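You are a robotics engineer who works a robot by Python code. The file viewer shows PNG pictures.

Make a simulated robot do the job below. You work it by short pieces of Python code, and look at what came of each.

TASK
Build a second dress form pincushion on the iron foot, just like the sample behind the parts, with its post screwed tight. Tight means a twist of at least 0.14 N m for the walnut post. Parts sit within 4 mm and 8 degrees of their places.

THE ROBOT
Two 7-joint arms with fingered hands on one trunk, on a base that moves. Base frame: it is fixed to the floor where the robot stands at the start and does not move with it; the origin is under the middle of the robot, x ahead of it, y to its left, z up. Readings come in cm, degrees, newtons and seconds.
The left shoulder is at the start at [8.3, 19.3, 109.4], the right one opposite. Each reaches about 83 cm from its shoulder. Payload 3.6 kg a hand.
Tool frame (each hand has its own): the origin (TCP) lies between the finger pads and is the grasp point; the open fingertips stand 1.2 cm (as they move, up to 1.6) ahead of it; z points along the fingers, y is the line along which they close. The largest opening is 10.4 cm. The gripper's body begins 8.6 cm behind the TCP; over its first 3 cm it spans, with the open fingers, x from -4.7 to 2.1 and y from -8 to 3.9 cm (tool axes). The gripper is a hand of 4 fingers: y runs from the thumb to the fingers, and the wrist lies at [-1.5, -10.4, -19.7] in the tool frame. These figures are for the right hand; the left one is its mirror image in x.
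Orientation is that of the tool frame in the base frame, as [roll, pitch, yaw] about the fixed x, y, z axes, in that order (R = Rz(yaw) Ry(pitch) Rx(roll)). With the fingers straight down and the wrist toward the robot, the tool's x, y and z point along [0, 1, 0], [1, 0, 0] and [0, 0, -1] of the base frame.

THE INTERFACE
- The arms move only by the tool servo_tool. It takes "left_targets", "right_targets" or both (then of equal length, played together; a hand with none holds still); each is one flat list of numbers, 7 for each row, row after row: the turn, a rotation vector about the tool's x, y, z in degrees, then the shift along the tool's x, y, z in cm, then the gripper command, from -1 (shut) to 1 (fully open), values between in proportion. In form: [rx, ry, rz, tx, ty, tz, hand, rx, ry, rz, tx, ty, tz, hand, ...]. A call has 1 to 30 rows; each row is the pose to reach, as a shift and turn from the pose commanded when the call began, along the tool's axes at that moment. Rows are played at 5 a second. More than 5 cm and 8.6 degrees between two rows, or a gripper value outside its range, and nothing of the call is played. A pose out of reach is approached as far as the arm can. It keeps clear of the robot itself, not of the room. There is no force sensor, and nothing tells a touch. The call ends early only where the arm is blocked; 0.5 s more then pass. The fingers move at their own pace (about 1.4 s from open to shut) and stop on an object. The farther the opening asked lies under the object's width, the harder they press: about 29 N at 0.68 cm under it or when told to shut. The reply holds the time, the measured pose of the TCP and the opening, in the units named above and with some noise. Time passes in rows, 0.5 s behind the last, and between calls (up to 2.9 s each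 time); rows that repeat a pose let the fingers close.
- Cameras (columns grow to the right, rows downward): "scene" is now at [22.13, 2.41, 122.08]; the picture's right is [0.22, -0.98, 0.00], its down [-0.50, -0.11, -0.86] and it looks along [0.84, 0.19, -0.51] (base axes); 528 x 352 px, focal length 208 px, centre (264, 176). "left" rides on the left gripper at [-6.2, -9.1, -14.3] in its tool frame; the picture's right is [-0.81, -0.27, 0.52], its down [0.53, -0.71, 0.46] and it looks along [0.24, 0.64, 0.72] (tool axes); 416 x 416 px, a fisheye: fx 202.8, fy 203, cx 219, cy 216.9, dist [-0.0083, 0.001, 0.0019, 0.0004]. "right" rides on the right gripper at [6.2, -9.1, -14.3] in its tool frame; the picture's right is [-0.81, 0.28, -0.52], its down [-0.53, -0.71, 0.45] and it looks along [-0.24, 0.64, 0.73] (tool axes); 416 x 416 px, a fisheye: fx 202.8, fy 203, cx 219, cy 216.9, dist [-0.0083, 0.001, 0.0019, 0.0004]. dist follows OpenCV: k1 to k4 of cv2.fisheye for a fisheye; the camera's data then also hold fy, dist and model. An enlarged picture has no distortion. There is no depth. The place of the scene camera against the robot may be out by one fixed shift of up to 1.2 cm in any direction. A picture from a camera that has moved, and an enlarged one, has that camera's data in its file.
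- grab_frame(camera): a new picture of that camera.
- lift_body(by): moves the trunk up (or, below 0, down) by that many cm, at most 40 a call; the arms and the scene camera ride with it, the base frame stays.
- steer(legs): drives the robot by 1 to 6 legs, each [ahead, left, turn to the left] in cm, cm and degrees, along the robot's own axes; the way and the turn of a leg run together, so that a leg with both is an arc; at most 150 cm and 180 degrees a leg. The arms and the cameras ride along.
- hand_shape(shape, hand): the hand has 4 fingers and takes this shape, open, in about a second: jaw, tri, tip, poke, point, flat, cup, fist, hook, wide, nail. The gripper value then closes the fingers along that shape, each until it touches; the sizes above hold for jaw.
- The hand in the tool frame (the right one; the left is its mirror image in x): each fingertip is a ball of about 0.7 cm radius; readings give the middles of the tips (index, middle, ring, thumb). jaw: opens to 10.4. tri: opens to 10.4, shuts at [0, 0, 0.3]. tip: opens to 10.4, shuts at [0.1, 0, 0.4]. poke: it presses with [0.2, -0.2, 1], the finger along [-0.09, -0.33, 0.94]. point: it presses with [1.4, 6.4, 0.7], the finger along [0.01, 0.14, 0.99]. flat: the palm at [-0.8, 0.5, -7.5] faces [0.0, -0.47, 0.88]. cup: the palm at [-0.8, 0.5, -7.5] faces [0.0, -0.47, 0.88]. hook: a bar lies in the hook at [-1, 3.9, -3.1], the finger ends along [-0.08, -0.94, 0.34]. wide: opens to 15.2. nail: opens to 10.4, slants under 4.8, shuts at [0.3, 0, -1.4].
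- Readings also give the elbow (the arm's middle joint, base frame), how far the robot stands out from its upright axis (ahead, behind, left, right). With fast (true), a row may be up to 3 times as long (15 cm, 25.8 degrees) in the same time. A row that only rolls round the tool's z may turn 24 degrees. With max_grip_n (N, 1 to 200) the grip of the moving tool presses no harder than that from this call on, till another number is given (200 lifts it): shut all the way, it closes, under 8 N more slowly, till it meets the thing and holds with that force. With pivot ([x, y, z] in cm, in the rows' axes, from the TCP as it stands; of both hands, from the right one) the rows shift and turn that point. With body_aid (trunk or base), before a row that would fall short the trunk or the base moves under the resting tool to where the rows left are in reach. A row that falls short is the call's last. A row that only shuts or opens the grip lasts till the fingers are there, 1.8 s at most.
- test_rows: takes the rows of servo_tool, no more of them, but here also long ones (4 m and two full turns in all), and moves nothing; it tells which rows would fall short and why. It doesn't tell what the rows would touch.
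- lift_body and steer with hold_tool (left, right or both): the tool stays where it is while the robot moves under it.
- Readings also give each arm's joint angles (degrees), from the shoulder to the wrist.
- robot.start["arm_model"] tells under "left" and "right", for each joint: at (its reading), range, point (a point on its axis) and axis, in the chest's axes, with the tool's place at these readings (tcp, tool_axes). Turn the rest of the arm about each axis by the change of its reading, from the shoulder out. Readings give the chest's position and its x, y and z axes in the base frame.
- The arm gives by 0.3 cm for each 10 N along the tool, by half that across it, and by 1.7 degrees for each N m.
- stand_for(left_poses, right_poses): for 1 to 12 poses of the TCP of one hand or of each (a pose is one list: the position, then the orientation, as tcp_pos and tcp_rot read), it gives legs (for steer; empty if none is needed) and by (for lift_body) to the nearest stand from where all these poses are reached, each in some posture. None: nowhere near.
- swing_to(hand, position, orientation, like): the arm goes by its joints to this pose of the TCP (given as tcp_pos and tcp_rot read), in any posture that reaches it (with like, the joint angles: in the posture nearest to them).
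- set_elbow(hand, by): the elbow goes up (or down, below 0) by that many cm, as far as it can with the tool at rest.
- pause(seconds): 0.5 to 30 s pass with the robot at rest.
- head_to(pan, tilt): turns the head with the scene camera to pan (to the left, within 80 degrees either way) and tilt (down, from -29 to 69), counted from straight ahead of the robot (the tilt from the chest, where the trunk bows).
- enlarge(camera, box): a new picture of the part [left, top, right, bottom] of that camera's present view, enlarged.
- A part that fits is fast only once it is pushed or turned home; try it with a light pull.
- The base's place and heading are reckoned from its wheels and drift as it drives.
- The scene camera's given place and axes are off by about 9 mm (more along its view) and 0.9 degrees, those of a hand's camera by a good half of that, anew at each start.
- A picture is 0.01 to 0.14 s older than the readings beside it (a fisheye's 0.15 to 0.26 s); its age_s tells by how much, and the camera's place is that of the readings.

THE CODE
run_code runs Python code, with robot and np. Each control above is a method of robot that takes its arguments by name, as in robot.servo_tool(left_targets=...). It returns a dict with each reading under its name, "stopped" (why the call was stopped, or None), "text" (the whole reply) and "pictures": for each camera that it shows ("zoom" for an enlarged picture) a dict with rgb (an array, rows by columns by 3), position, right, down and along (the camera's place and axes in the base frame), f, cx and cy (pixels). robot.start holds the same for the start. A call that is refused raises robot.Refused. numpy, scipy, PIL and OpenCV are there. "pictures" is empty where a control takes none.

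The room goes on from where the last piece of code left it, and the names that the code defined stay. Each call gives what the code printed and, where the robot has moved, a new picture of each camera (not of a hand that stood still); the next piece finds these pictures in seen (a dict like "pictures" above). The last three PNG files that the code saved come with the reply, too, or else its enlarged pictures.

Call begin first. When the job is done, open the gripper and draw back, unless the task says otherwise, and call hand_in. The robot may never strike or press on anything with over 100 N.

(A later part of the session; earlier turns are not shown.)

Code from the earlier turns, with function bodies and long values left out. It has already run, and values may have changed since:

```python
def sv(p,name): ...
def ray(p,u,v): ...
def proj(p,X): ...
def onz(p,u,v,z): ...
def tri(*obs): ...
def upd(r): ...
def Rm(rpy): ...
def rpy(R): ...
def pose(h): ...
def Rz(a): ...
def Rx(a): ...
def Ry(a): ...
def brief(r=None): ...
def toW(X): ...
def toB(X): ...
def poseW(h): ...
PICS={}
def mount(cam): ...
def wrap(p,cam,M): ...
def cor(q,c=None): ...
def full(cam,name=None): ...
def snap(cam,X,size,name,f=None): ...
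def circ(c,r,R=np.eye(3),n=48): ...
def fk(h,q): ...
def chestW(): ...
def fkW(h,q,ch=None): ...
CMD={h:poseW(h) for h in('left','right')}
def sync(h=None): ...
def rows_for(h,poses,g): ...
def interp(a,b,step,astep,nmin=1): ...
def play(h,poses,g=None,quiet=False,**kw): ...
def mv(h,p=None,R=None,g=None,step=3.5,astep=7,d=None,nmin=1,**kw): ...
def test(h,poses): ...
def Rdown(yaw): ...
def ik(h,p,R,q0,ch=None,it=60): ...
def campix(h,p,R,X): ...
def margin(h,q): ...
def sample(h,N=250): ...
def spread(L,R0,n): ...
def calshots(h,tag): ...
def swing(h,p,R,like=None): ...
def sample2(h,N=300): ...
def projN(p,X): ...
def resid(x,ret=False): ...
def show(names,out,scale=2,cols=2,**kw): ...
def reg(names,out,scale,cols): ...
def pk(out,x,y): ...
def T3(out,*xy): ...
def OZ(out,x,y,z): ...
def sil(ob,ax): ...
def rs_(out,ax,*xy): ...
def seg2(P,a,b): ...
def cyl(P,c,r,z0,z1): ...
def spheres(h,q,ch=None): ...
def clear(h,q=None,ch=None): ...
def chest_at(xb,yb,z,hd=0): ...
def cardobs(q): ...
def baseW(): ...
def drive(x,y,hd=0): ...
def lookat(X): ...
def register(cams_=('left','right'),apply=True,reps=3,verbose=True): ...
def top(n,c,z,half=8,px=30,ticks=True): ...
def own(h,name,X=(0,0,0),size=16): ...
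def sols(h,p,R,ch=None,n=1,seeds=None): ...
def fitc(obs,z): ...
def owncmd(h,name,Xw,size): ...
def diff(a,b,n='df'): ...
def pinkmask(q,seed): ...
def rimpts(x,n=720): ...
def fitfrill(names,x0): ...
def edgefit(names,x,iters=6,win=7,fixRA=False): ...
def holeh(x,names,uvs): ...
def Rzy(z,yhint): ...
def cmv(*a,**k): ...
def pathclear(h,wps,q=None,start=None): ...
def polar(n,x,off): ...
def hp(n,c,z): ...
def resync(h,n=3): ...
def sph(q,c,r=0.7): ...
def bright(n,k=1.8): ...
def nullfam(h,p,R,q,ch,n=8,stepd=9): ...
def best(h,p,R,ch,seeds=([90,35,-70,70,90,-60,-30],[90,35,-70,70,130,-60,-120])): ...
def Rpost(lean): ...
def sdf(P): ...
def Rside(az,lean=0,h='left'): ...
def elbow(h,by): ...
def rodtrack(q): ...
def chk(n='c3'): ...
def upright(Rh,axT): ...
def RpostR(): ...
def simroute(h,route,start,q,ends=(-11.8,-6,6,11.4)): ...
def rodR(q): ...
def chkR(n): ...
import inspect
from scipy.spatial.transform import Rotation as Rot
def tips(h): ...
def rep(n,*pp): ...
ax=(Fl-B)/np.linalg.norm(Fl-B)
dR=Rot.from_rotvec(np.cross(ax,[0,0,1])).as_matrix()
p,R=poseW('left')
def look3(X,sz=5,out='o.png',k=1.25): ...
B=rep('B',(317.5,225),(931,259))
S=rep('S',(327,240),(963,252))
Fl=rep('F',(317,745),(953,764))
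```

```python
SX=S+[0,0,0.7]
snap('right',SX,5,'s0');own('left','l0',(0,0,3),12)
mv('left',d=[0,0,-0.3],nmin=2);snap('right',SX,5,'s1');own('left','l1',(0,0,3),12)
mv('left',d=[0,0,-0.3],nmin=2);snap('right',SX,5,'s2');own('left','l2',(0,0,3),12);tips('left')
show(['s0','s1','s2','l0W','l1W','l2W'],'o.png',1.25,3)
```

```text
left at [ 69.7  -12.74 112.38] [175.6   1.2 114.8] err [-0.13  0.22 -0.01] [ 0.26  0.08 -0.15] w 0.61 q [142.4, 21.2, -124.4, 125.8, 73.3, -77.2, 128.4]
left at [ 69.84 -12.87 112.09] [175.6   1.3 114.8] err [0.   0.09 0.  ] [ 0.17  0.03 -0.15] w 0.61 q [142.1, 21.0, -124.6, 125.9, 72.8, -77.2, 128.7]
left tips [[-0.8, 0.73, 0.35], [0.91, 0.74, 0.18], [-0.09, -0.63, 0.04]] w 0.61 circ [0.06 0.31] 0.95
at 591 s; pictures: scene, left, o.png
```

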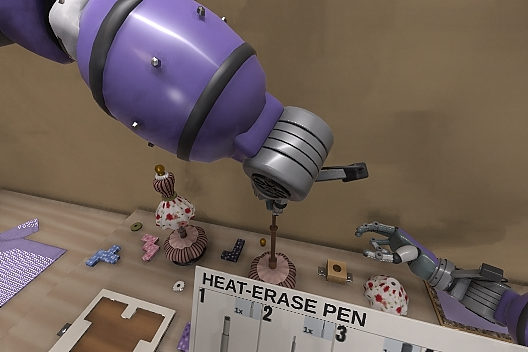

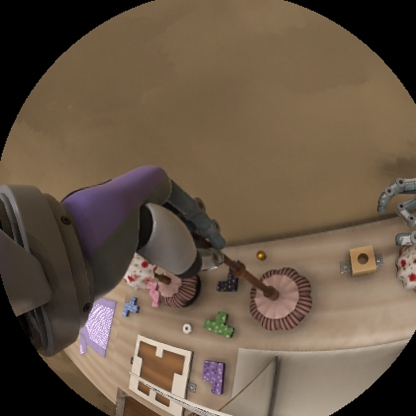

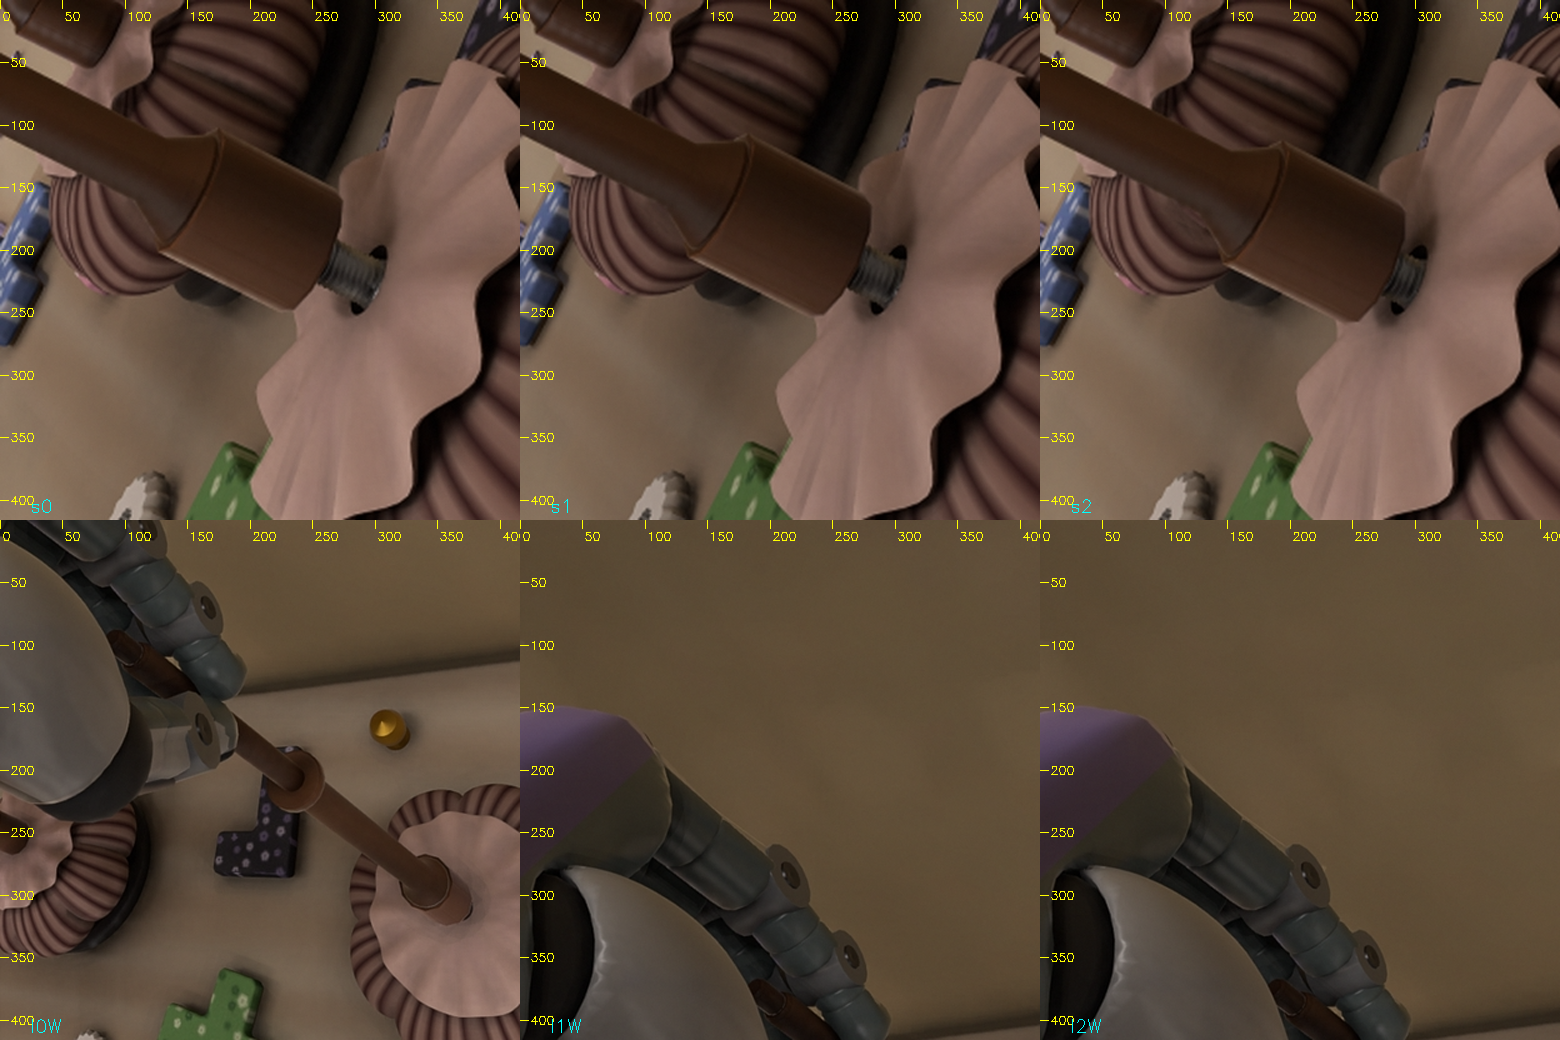

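```python
upd(robot.pause(seconds=0.5));snap('right',SX,5,'s0')
mv('left',d=[0,0,-0.25],nmin=2);upd(robot.pause(seconds=0.5));snap('right',SX,5,'s1');print(poseW('left')[0]-CMD['left'][0])
mv('left',d=[0,0,-0.2],nmin=2);upd(robot.pause(seconds=0.5));snap('right',SX,5,'s2');tips('left');print(poseW('left')[0]-CMD['left'][0])
show(['s0','s1','s2'],'o.png',1.25,3)
```

```text
left at [ 69.72 -12.8  111.98] [175.6   1.4 114.8] err [-0.12  0.16  0.14] [ 0.08 -0.01 -0.15] w 0.61 q [141.9, 21.0, -124.7, 126.0, 72.6, -77.2, 129.0]
[-0.1   0.16  0.13]
left at [ 69.66 -12.65 111.78] [175.5   1.4 114.8] err [-0.18  0.31  0.14] [ 0.12 -0.1  -0.15] w 0.62 q [141.7, 20.9, -124.7, 126.1, 72.4, -77.3, 129.2]
left tips [[-0.78, 0.57, 0.22], [0.91, 0.74, 0.18], [-0.09, -0.63, 0.04]] w 0.62 circ [0.1  0.28] 0.93
[-0.18  0.31  0.13]
at 594 s; pictures: scene, o.png
```

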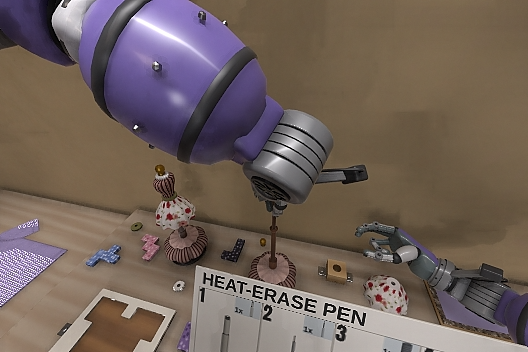

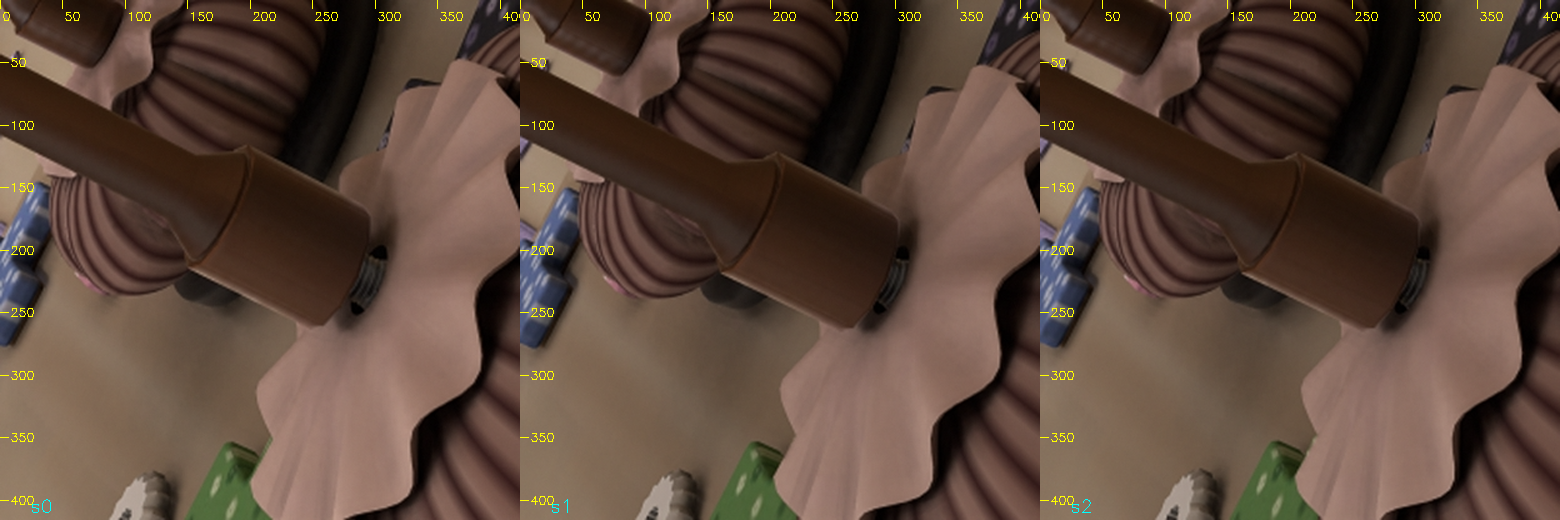

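```python
AX=np.array([69.9,-12.8,0])
def rotabout(pose,ang,c=AX,dz=0):
    Rr=Rot.from_euler('z',ang,degrees=True).as_matrix();p,R=pose
    c=np.array([c[0],c[1],p[2]]);return (c+Rr@(p-c)+[0,0,dz],Rr@R)
mv('left',d=[-0.12,0,0],nmin=1)
P0=(CMD['left'][0].copy(),CMD['left'][1].copy())
pl=[rotabout(P0,-a,dz=-0.03*a/120) for a in np.arange(7.5,60.1,7.5)]
print(pathclear('left',[rotabout(P0,-a) for a in (30,60,90,120)]))
play('left',pl);tips('left');upd(robot.pause(seconds=0.5));snap('right',SX,5,'s0');snap('scene',SX,5,'t0')
pl=[rotabout(P0,-a,dz=-0.03*a/120) for a in np.arange(67.5,120.1,7.5)]
play('left',pl);tips('left');upd(robot.pause(seconds=0.5));snap('right',SX,5,'s1');snap('scene',SX,5,'t1')
snap('right',SX+[0,0,17],9,'s2');snap('scene',SX+[0,0,17],9,'t2')
show(['s0','s1','s2','t0','t1','t2'],'o.png',1.25,3)
```

```text
left at [ 69.6  -12.65 111.76] [175.5   1.4 114.8] err [-0.11  0.31  0.12] [ 0.12 -0.1  -0.15] w 0.62 q [141.7, 20.9, -124.7, 126.2, 72.4, -77.3, 129.4]
((7.3, 'wrist', 'wall', 27), 4)
left at [ 69.71 -12.57 111.61] [175.7   1.1  55.1] err [ 0.04  0.15 -0.01] [ 0.34 -0.16  0.15] w 0.27 q [137.6, 47.2, -125.5, 128.1, 66.3, -39.8, 59.3]
left tips [[-0.87, 0.68, 0.3], [0.87, 0.39, 0.15], [-0.29, -0.6, 0.18]] w 0.27 circ [-0.04  0.28] 0.92
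left at [ 69.84 -12.39 111.76] [175.1   1.7  -5. ] err [-0.02  0.16  0.15] [-0.52  0.28  0.06] w 0.14 q [115.0, 46.6, -102.5, 99.3, 131.3, -57.5, -54.5]
left tips [[-0.71, 0.42, 0.37], [1.0, 0.36, 0.08], [-0.33, -0.17, 0.06]] w 0.14 circ [0.15 0.56] 0.87
at 599 s; pictures: scene, left, o.png
```

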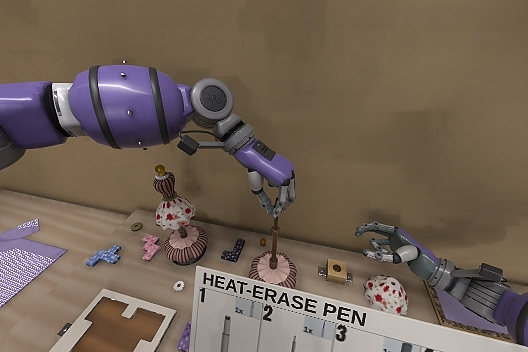

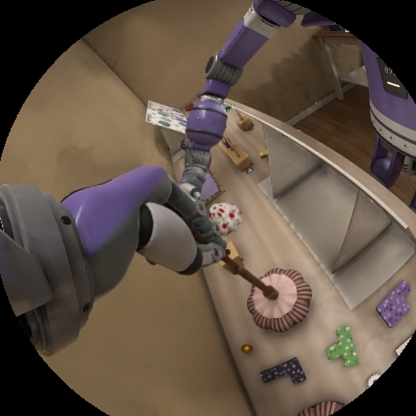

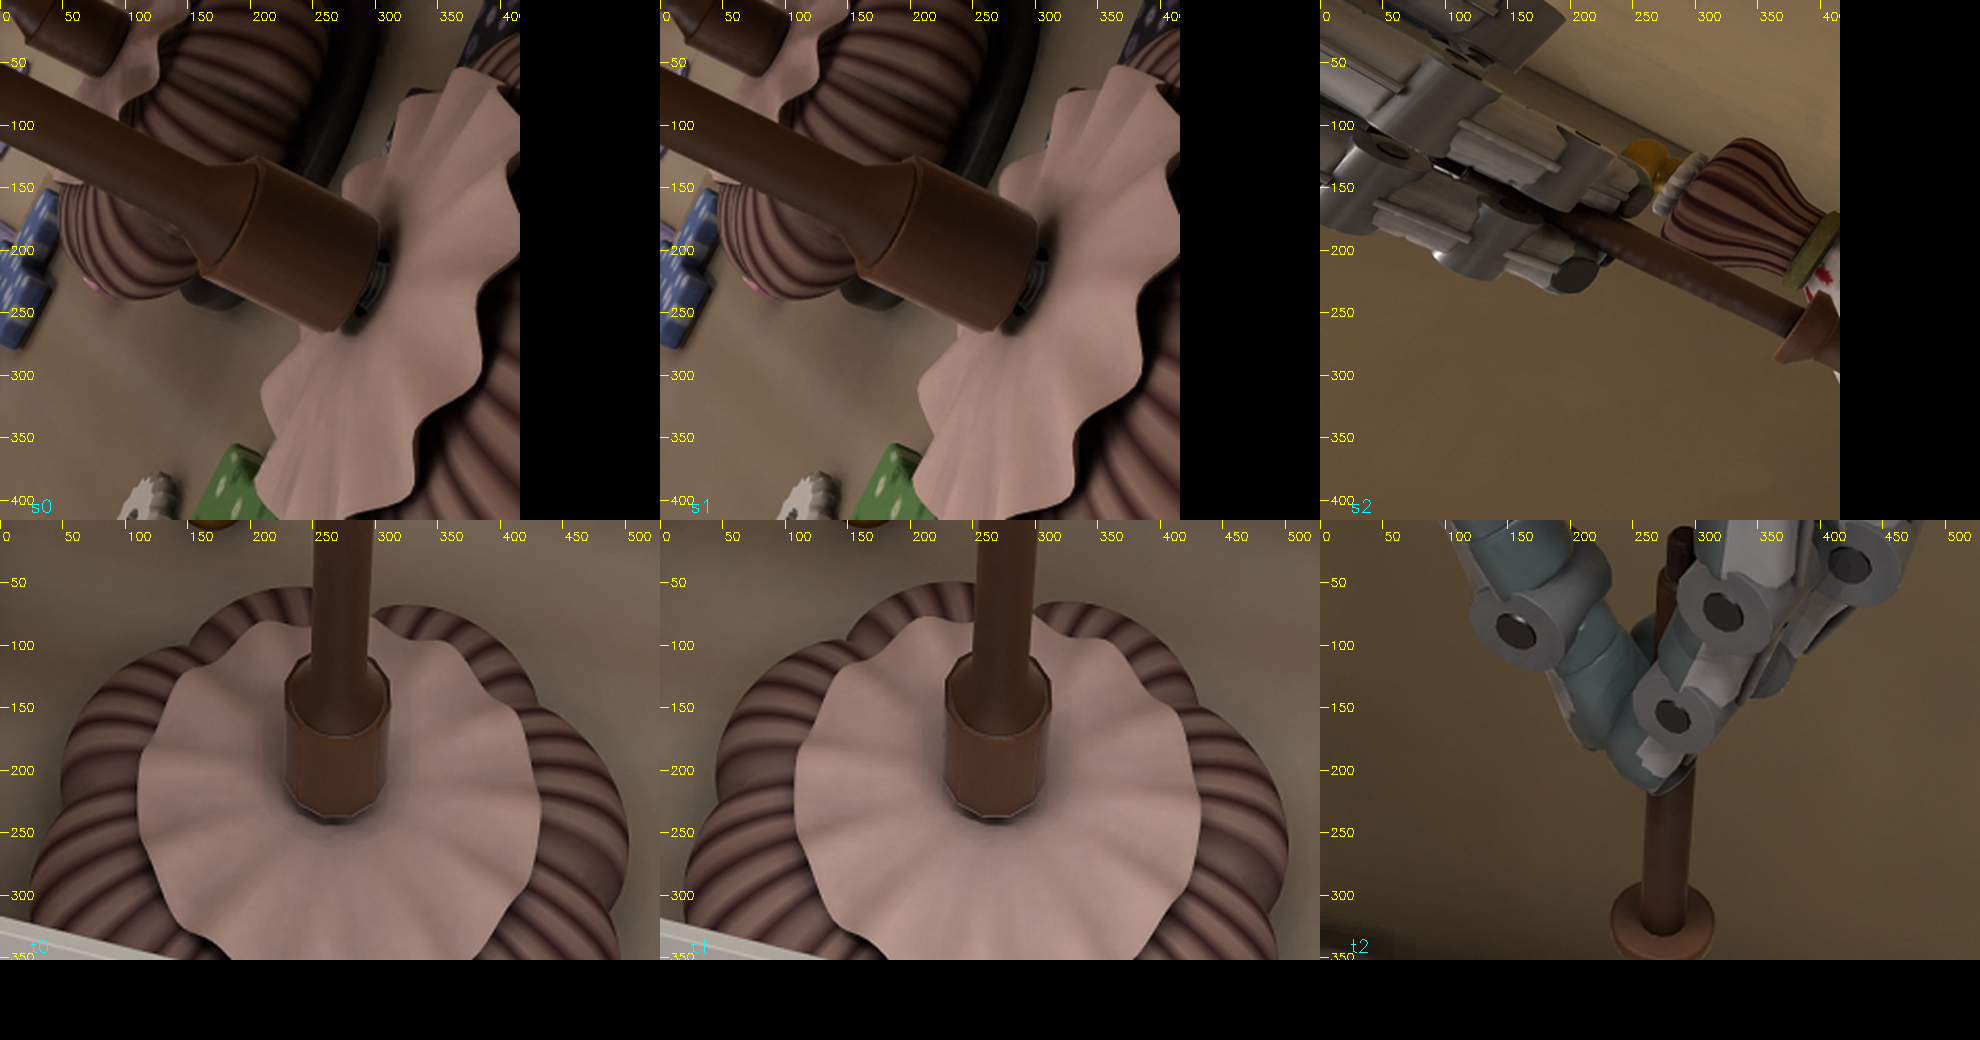

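```python
import cv2
from PIL import Image
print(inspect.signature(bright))
def crop(n,box,k=4,gain=3.0):
    a=PICS[n]['rgb'][box[1]:box[3],box[0]:box[2]].astype(np.float32)
    a=cv2.resize(a,None,fx=k,fy=k,interpolation=cv2.INTER_CUBIC)
    return np.clip(a*gain,0,255).astype(np.uint8)
Image.fromarray(np.vstack([np.hstack([crop(n,(100,100,320,280),4) for n in ('s0','s1')]),np.hstack([crop(n,(160,90,380,270),4,2.2) for n in ('t0','t1')])])).save('c.png')
```

```text
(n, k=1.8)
at 599 s; pictures: c.png
```

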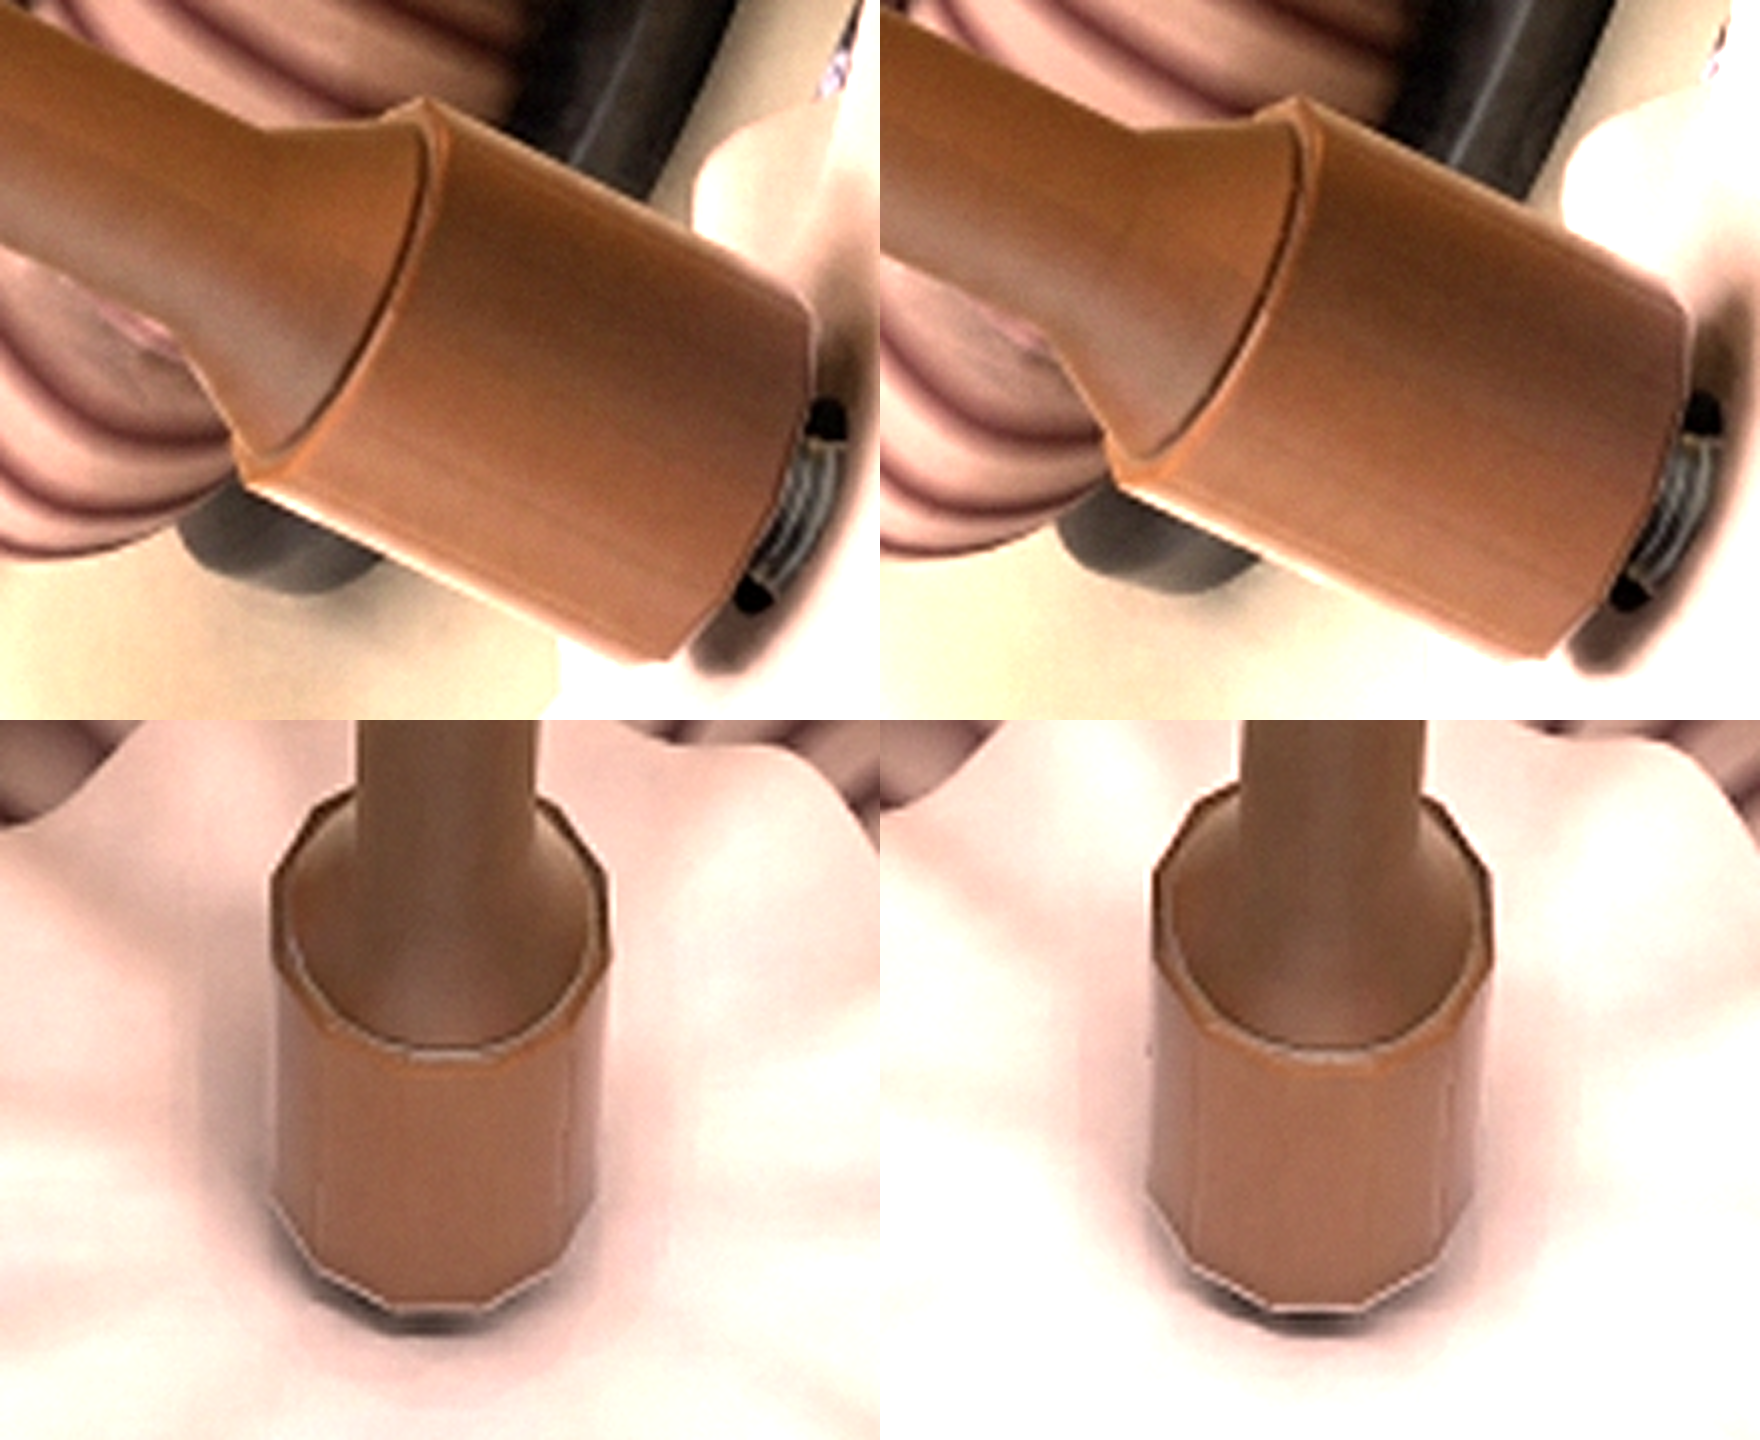

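```python
mv('left',g=-0.45,nmin=3)
pc,Rc=CMD['left']
mv('left',np.array([69.85,-12.75,118.]),Rdown(-90),step=1.5)
upd(robot.pause(seconds=0.5))
snap('scene',[69.85,-12.8,113],7,'a');snap('right',[69.85,-12.8,113],7,'b');snap('left',[69.85,-12.8,111],10,'c')
snap('scene',[69.85,-12.8,105.5],7,'d');snap('right',[69.85,-12.8,105.5],6,'e');snap('right',SX,5,'s0')
show(['a','b','c','d','e','s0'],'o.png',1.25,3,marks=[[69.83,-12.72,z] for z in (92,94.5,106,115)])
```

```text
left at [ 69.81 -12.34 111.71] [175.2   1.6  -5. ] err [-0.05  0.22  0.1 ] [-0.43  0.17  0.06] w 2.88 q [115.1, 46.6, -102.5, 99.4, 131.2, -57.5, -54.2]
left at [ 69.88 -12.66 117.92] [179.8   0.1   0.2] err [ 0.03  0.09 -0.08] [-0.2  0.1  0.2] w 2.77 q [125.0, 45.2, -102.7, 101.0, 129.1, -60.5, -41.9]
at 603 s; pictures: scene, left, o.png
```

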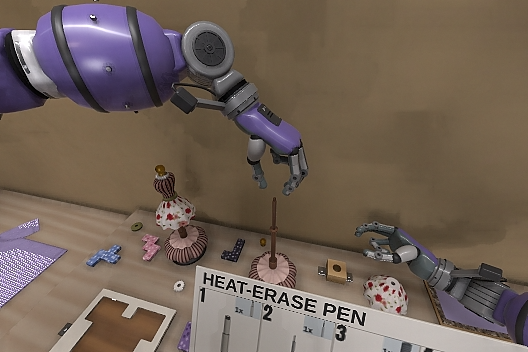

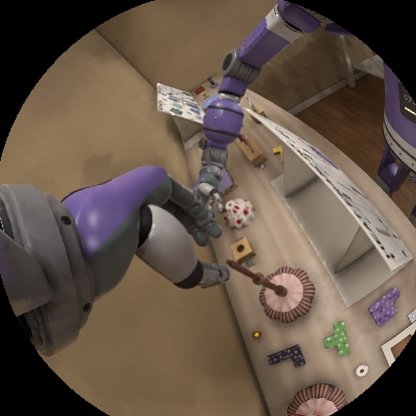

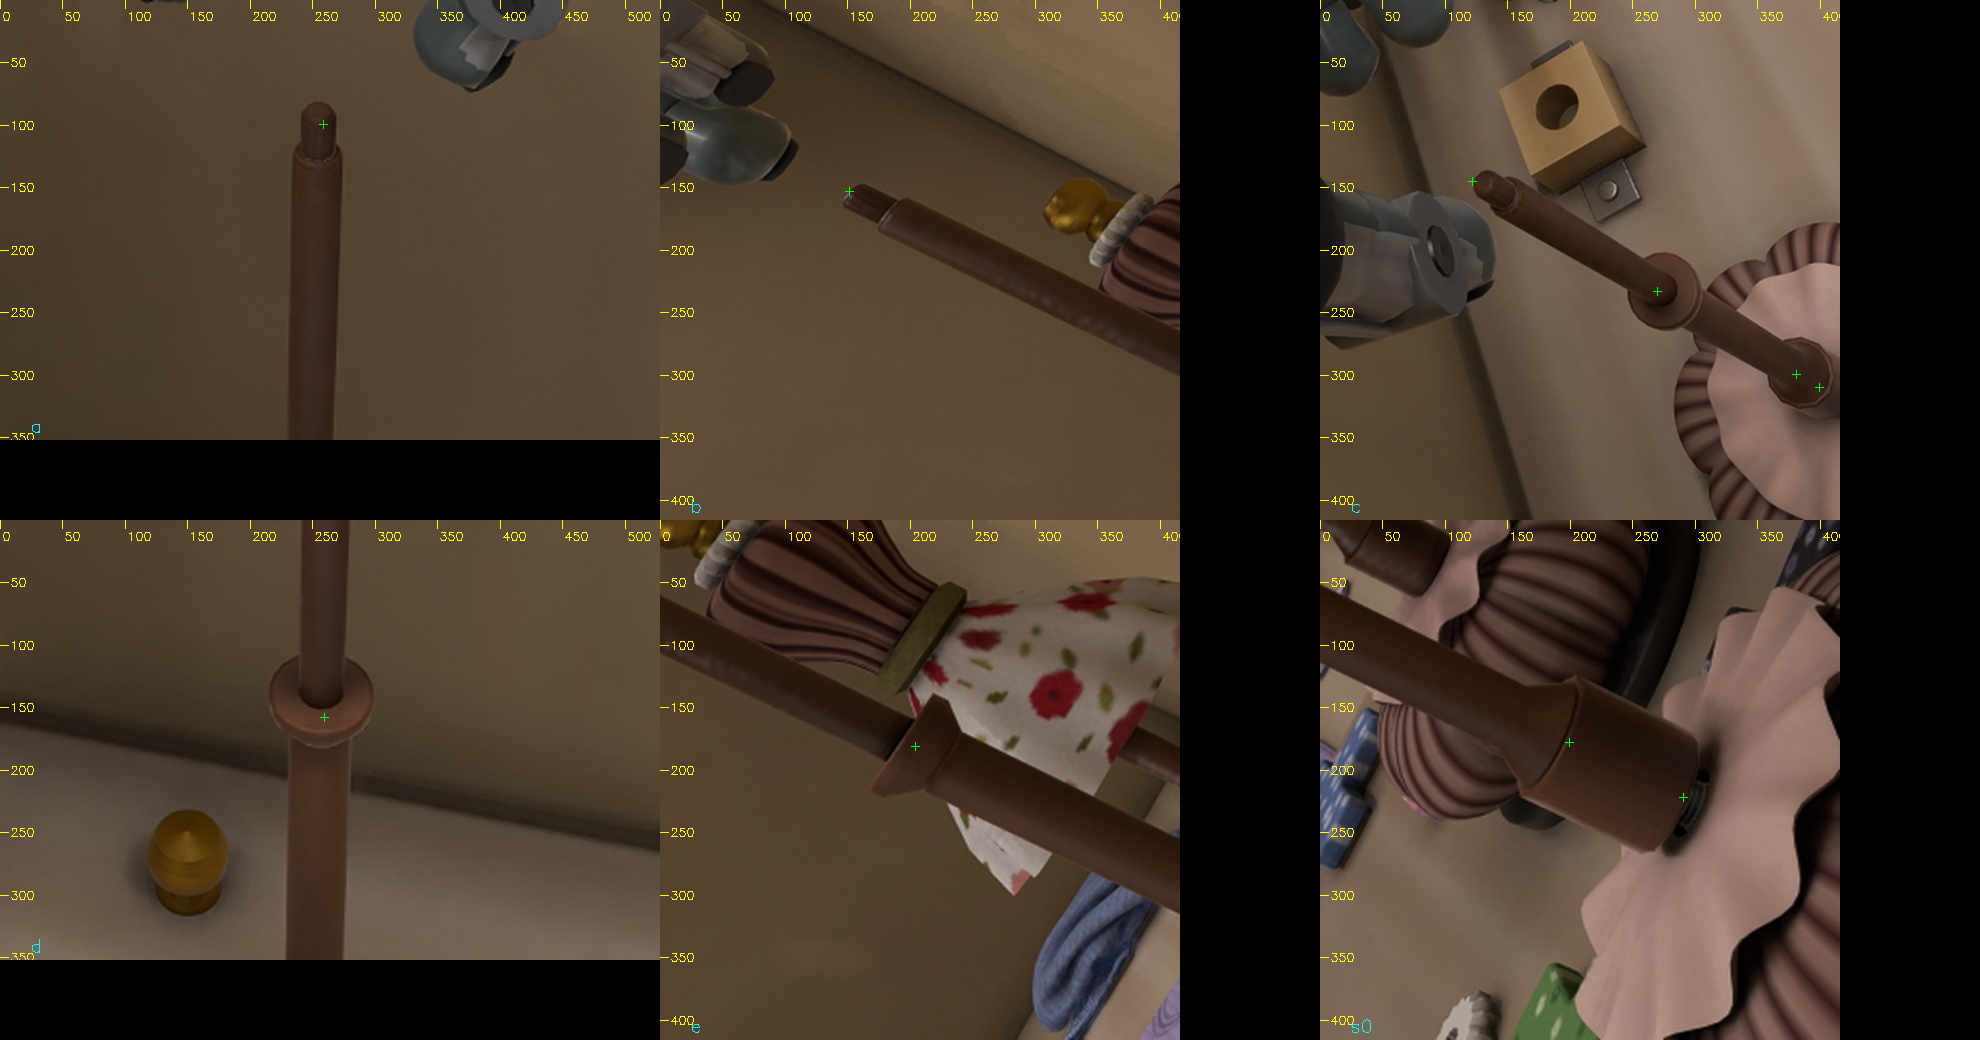

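```python
PT=T3('o.png',(318,113),(852,196),(1489,184));print(PT)
PA=np.array([69.80,-12.70]);BIAS=np.array([0.05,-0.15,0])
def tpose(yaw,z,off=(0.06,0.31),c=None):
    c=PA if c is None else c
    R=Rdown(yaw);return (np.array([c[0],c[1],z])-R@np.array([off[0],off[1],0])+BIAS,R)
SN=[0]
def rec():
    upd(robot.pause(seconds=0.5));n='r%d'%SN[0];SN[0]+=1
    snap('right',SX,5,n);snap('scene',SX,5,n+'s');return n
def stroke(y0=25,y1=-85,z=112.2,g=-0.97,N=8,dz=0.04,off=(0.06,0.31),gopen=-0.55):
    y=np.degrees(np.arctan2(CMD['left'][1][1,1],CMD['left'][1][0,1]))
    n=int(abs(y0-y)/8)+1
    play('left',[tpose(a,z,off) for a in np.linspace(y,y0,n+1)[1:]]+[tpose(y0,z,off)],g=gopen,quiet=True)
    mv('left',g=-0.85,nmin=2,max_grip_n=N);mv('left',g=g,nmin=3);tips('left')
    n=int(abs(y1-y0)/7.5)+1
    play('left',[tpose(a,z-dz*(a-y0)/(y1-y0),off) for a in np.linspace(y0,y1,n+1)[1:]]);tips('left')
    mv('left',g=gopen,nmin=3)
    return rec()
mv('left',*tpose(-90,112.2),g=-0.55,step=1.5)
rec();stroke()
show(['r0','r1','r0s','r1s'],'o.png',1.5,2)
```

```text
(array([ 69.74, -12.58, 114.99]), array([0.22, 0.07, 0.2 ]))
left at [ 69.65 -12.39 112.19] [179.8   0.1   0.1] err [-0.14  0.15 -0.01] [-0.2  0.1  0.1] w 2.23 q [120.3, 46.4, -106.0, 103.8, 125.1, -54.4, -43.8]
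left at [ 69.51 -12.83 112.22] [180.    0.1 114.7] err [-0.09  0.2   0.02] [-0.09 -0.04 -0.3 ] w 0.76 q [138.6, 24.8, -118.6, 123.9, 76.2, -80.9, 122.1]
left at [ 69.54 -12.84 112.18] [180.    0.1 114.7] err [-0.05  0.2  -0.02] [-0.09 -0.04 -0.3 ] w 0.42 q [138.5, 24.8, -118.6, 123.8, 76.1, -80.9, 122.1]
left tips [[-0.77, 0.49, 0.26], [0.88, 0.9, 0.33], [-0.13, -0.51, 0.13]] w 0.42 circ [0.14 0.37] 0.92
left at [ 69.72 -12.44 112.23] [180.   -0.1   5.1] err [-0.04  0.1   0.07] [ 0.01 -0.1   0.1 ] w 0.06 q [121.4, 47.0, -107.5, 105.9, 122.3, -51.2, -37.4]
left tips [[-0.79, 0.33, 0.3], [0.86, 0.41, 0.25], [-0.2, -0.42, 0.09]] w 0.06 circ [0.03 0.37] 0.83
left at [ 69.66 -12.3  112.45] [179.8   0.    5.1] err [-0.1   0.25  0.29] [-0.2  -0.02  0.1 ] w 2.37 q [121.5, 47.2, -107.5, 106.0, 122.3, -51.3, -37.3]
at 616 s; pictures: scene, left, o.png
```

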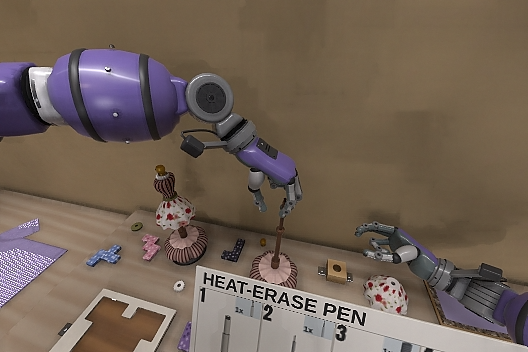

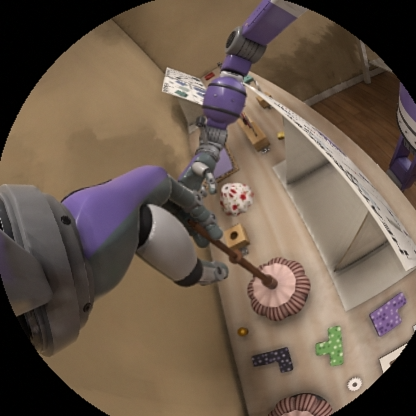

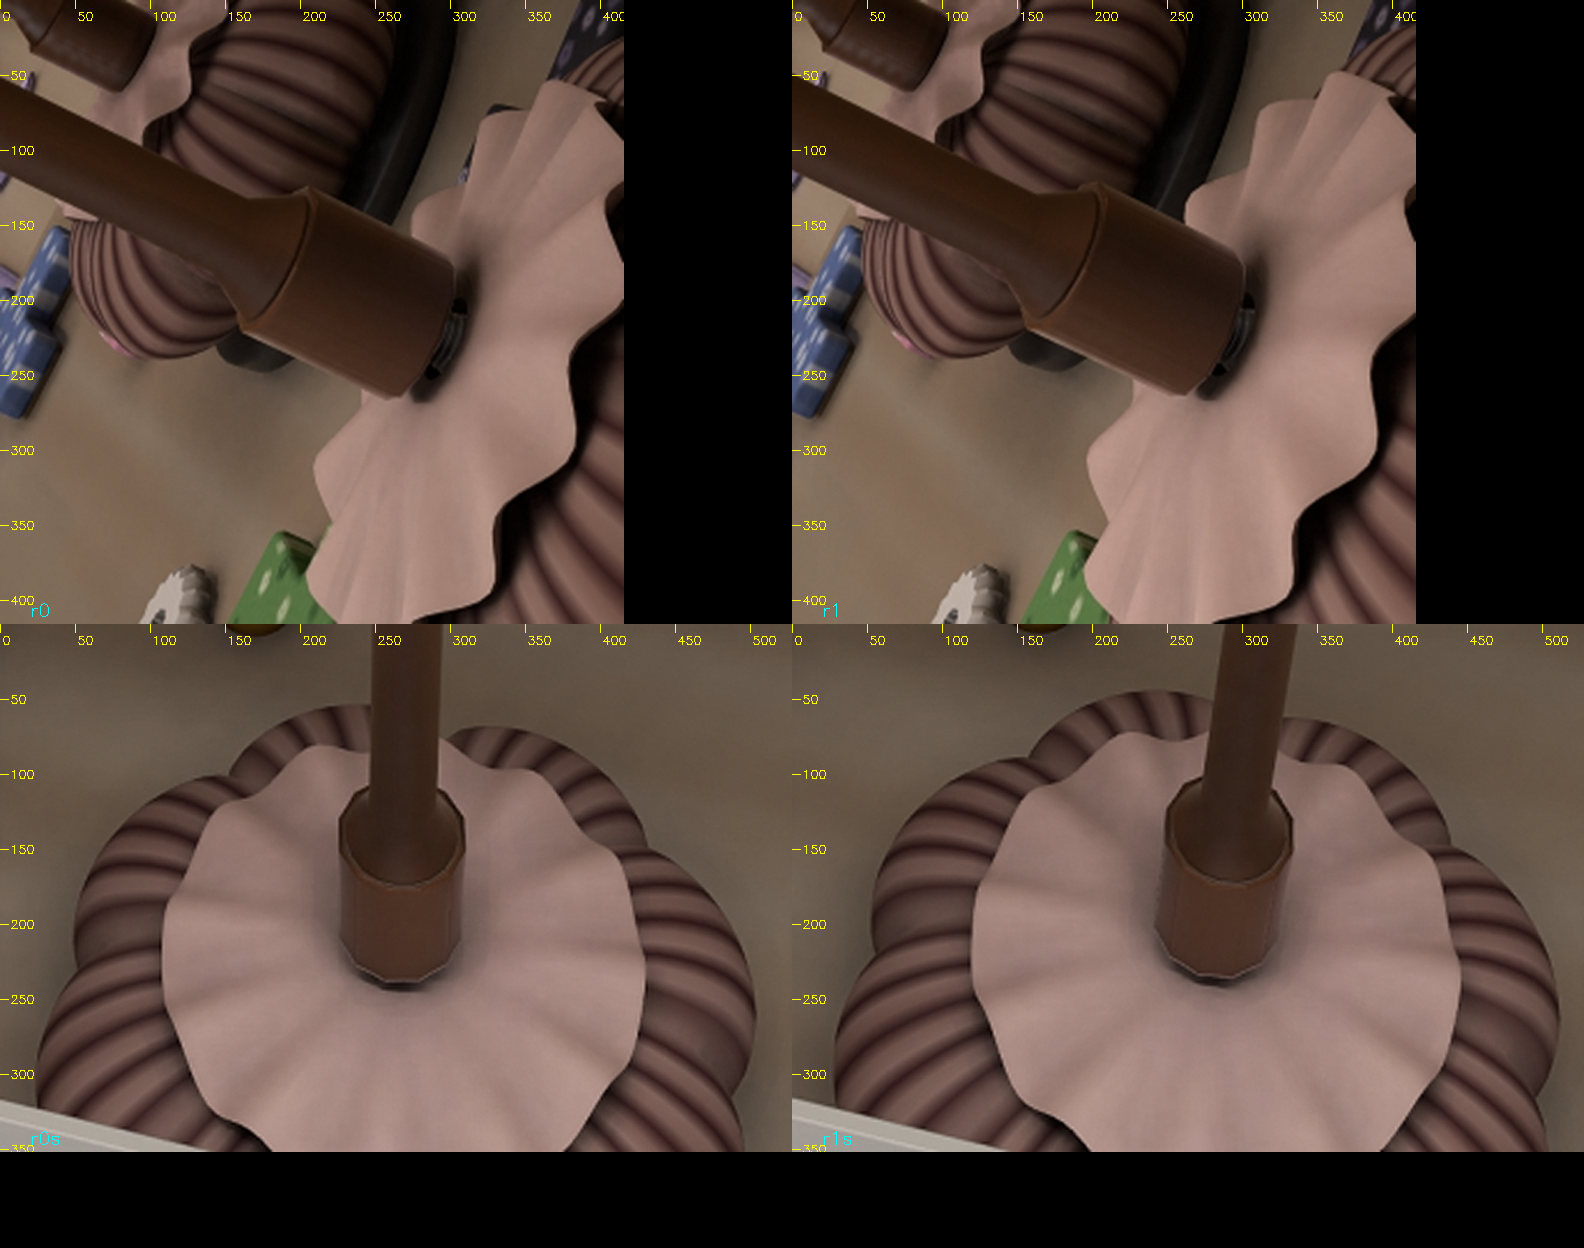

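```python
tips('left');p,R=poseW('left');print(p,CMD['left'][0])
snap('scene',[69.85,-13.5,112],9,'a');snap('right',[69.85,-13.5,112],9,'b');snap('left',[69.85,-13.5,111],10,'c')
snap('scene',[69.85,-12.8,90],18,'d');snap('right',[69.85,-12.8,88],16,'e');snap('left',[69.85,-12.8,88],18,'f')
show(['a','b','c','d','e','f'],'o.png',1.25,3,marks=[[69.8,-12.7,z] for z in (92,94.5,106,115)])
```

```text
left tips [[-0.91, 1.84, 0.29], [1.01, 1.92, 0.36], [0.04, -1.95, 0.33]] w 2.23 circ [0.12 0.09] 2.04
[ 69.67 -12.29 112.44] [ 69.76 -12.55 112.16]
at 616 s; pictures: o.png
```

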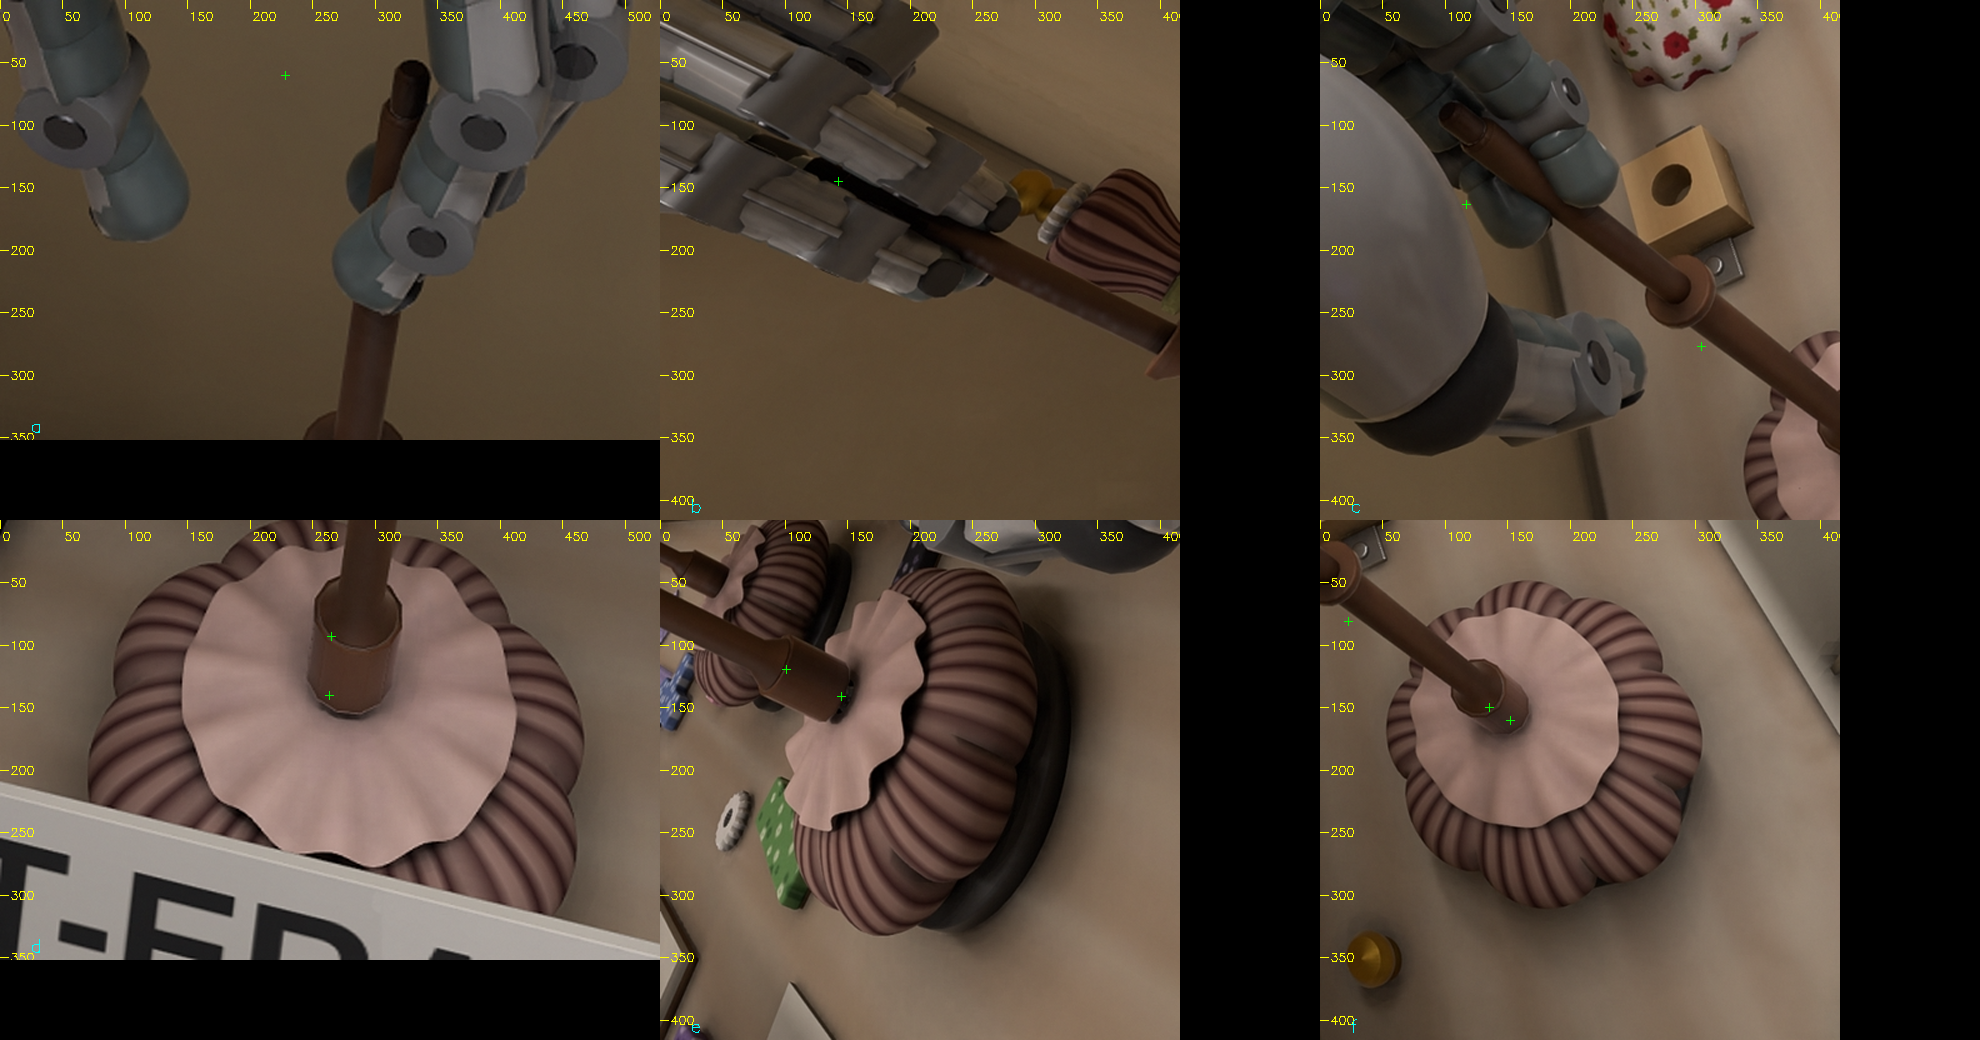

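```python
X=T3('o.png',(413,72),(1450,113));print(X)
mv('left',d=[0,1.5,-0.2],step=0.3)
upd(robot.pause(seconds=0.5));snap('scene',SX,5,'a');snap('scene',[69.85,-13.5,112],9,'d')
mv('left',d=[0,0,0.6],step=0.2);tips('left')
upd(robot.pause(seconds=0.5));snap('scene',SX,5,'b');snap('scene',[69.85,-13.5,112],9,'e');snap('right',SX,5,'c')
show(['a','b','c','d','e','r0'],'o.png',1.25,3,marks=[[69.8,-12.7,z] for z in (92,94.5,106,115)])
```

```text
(array([ 69.8 , -14.57, 115.29]), array([0.11, 0.11]))
left at [ 69.63 -10.77 112.06] [179.9   0.    5.1] err [-0.13  0.28  0.1 ] [-0.1  -0.01  0.1 ] w 2.2 q [122.7, 49.2, -108.9, 106.3, 123.5, -51.8, -39.8]
left at [ 69.8  -10.81 112.37] [-179.7    0.     5. ] err [ 0.03  0.23 -0.19] [ 0.3   0.03 -0.  ] w 2.24 q [123.0, 49.1, -108.6, 106.2, 123.6, -52.4, -39.3]
left tips [[-0.96, 2.0, 0.49], [0.85, 1.98, 0.44], [0.04, -1.95, 0.33]] w 2.24 circ [-0.08  0.12] 2.08
at 620 s; pictures: scene, left, o.png
```

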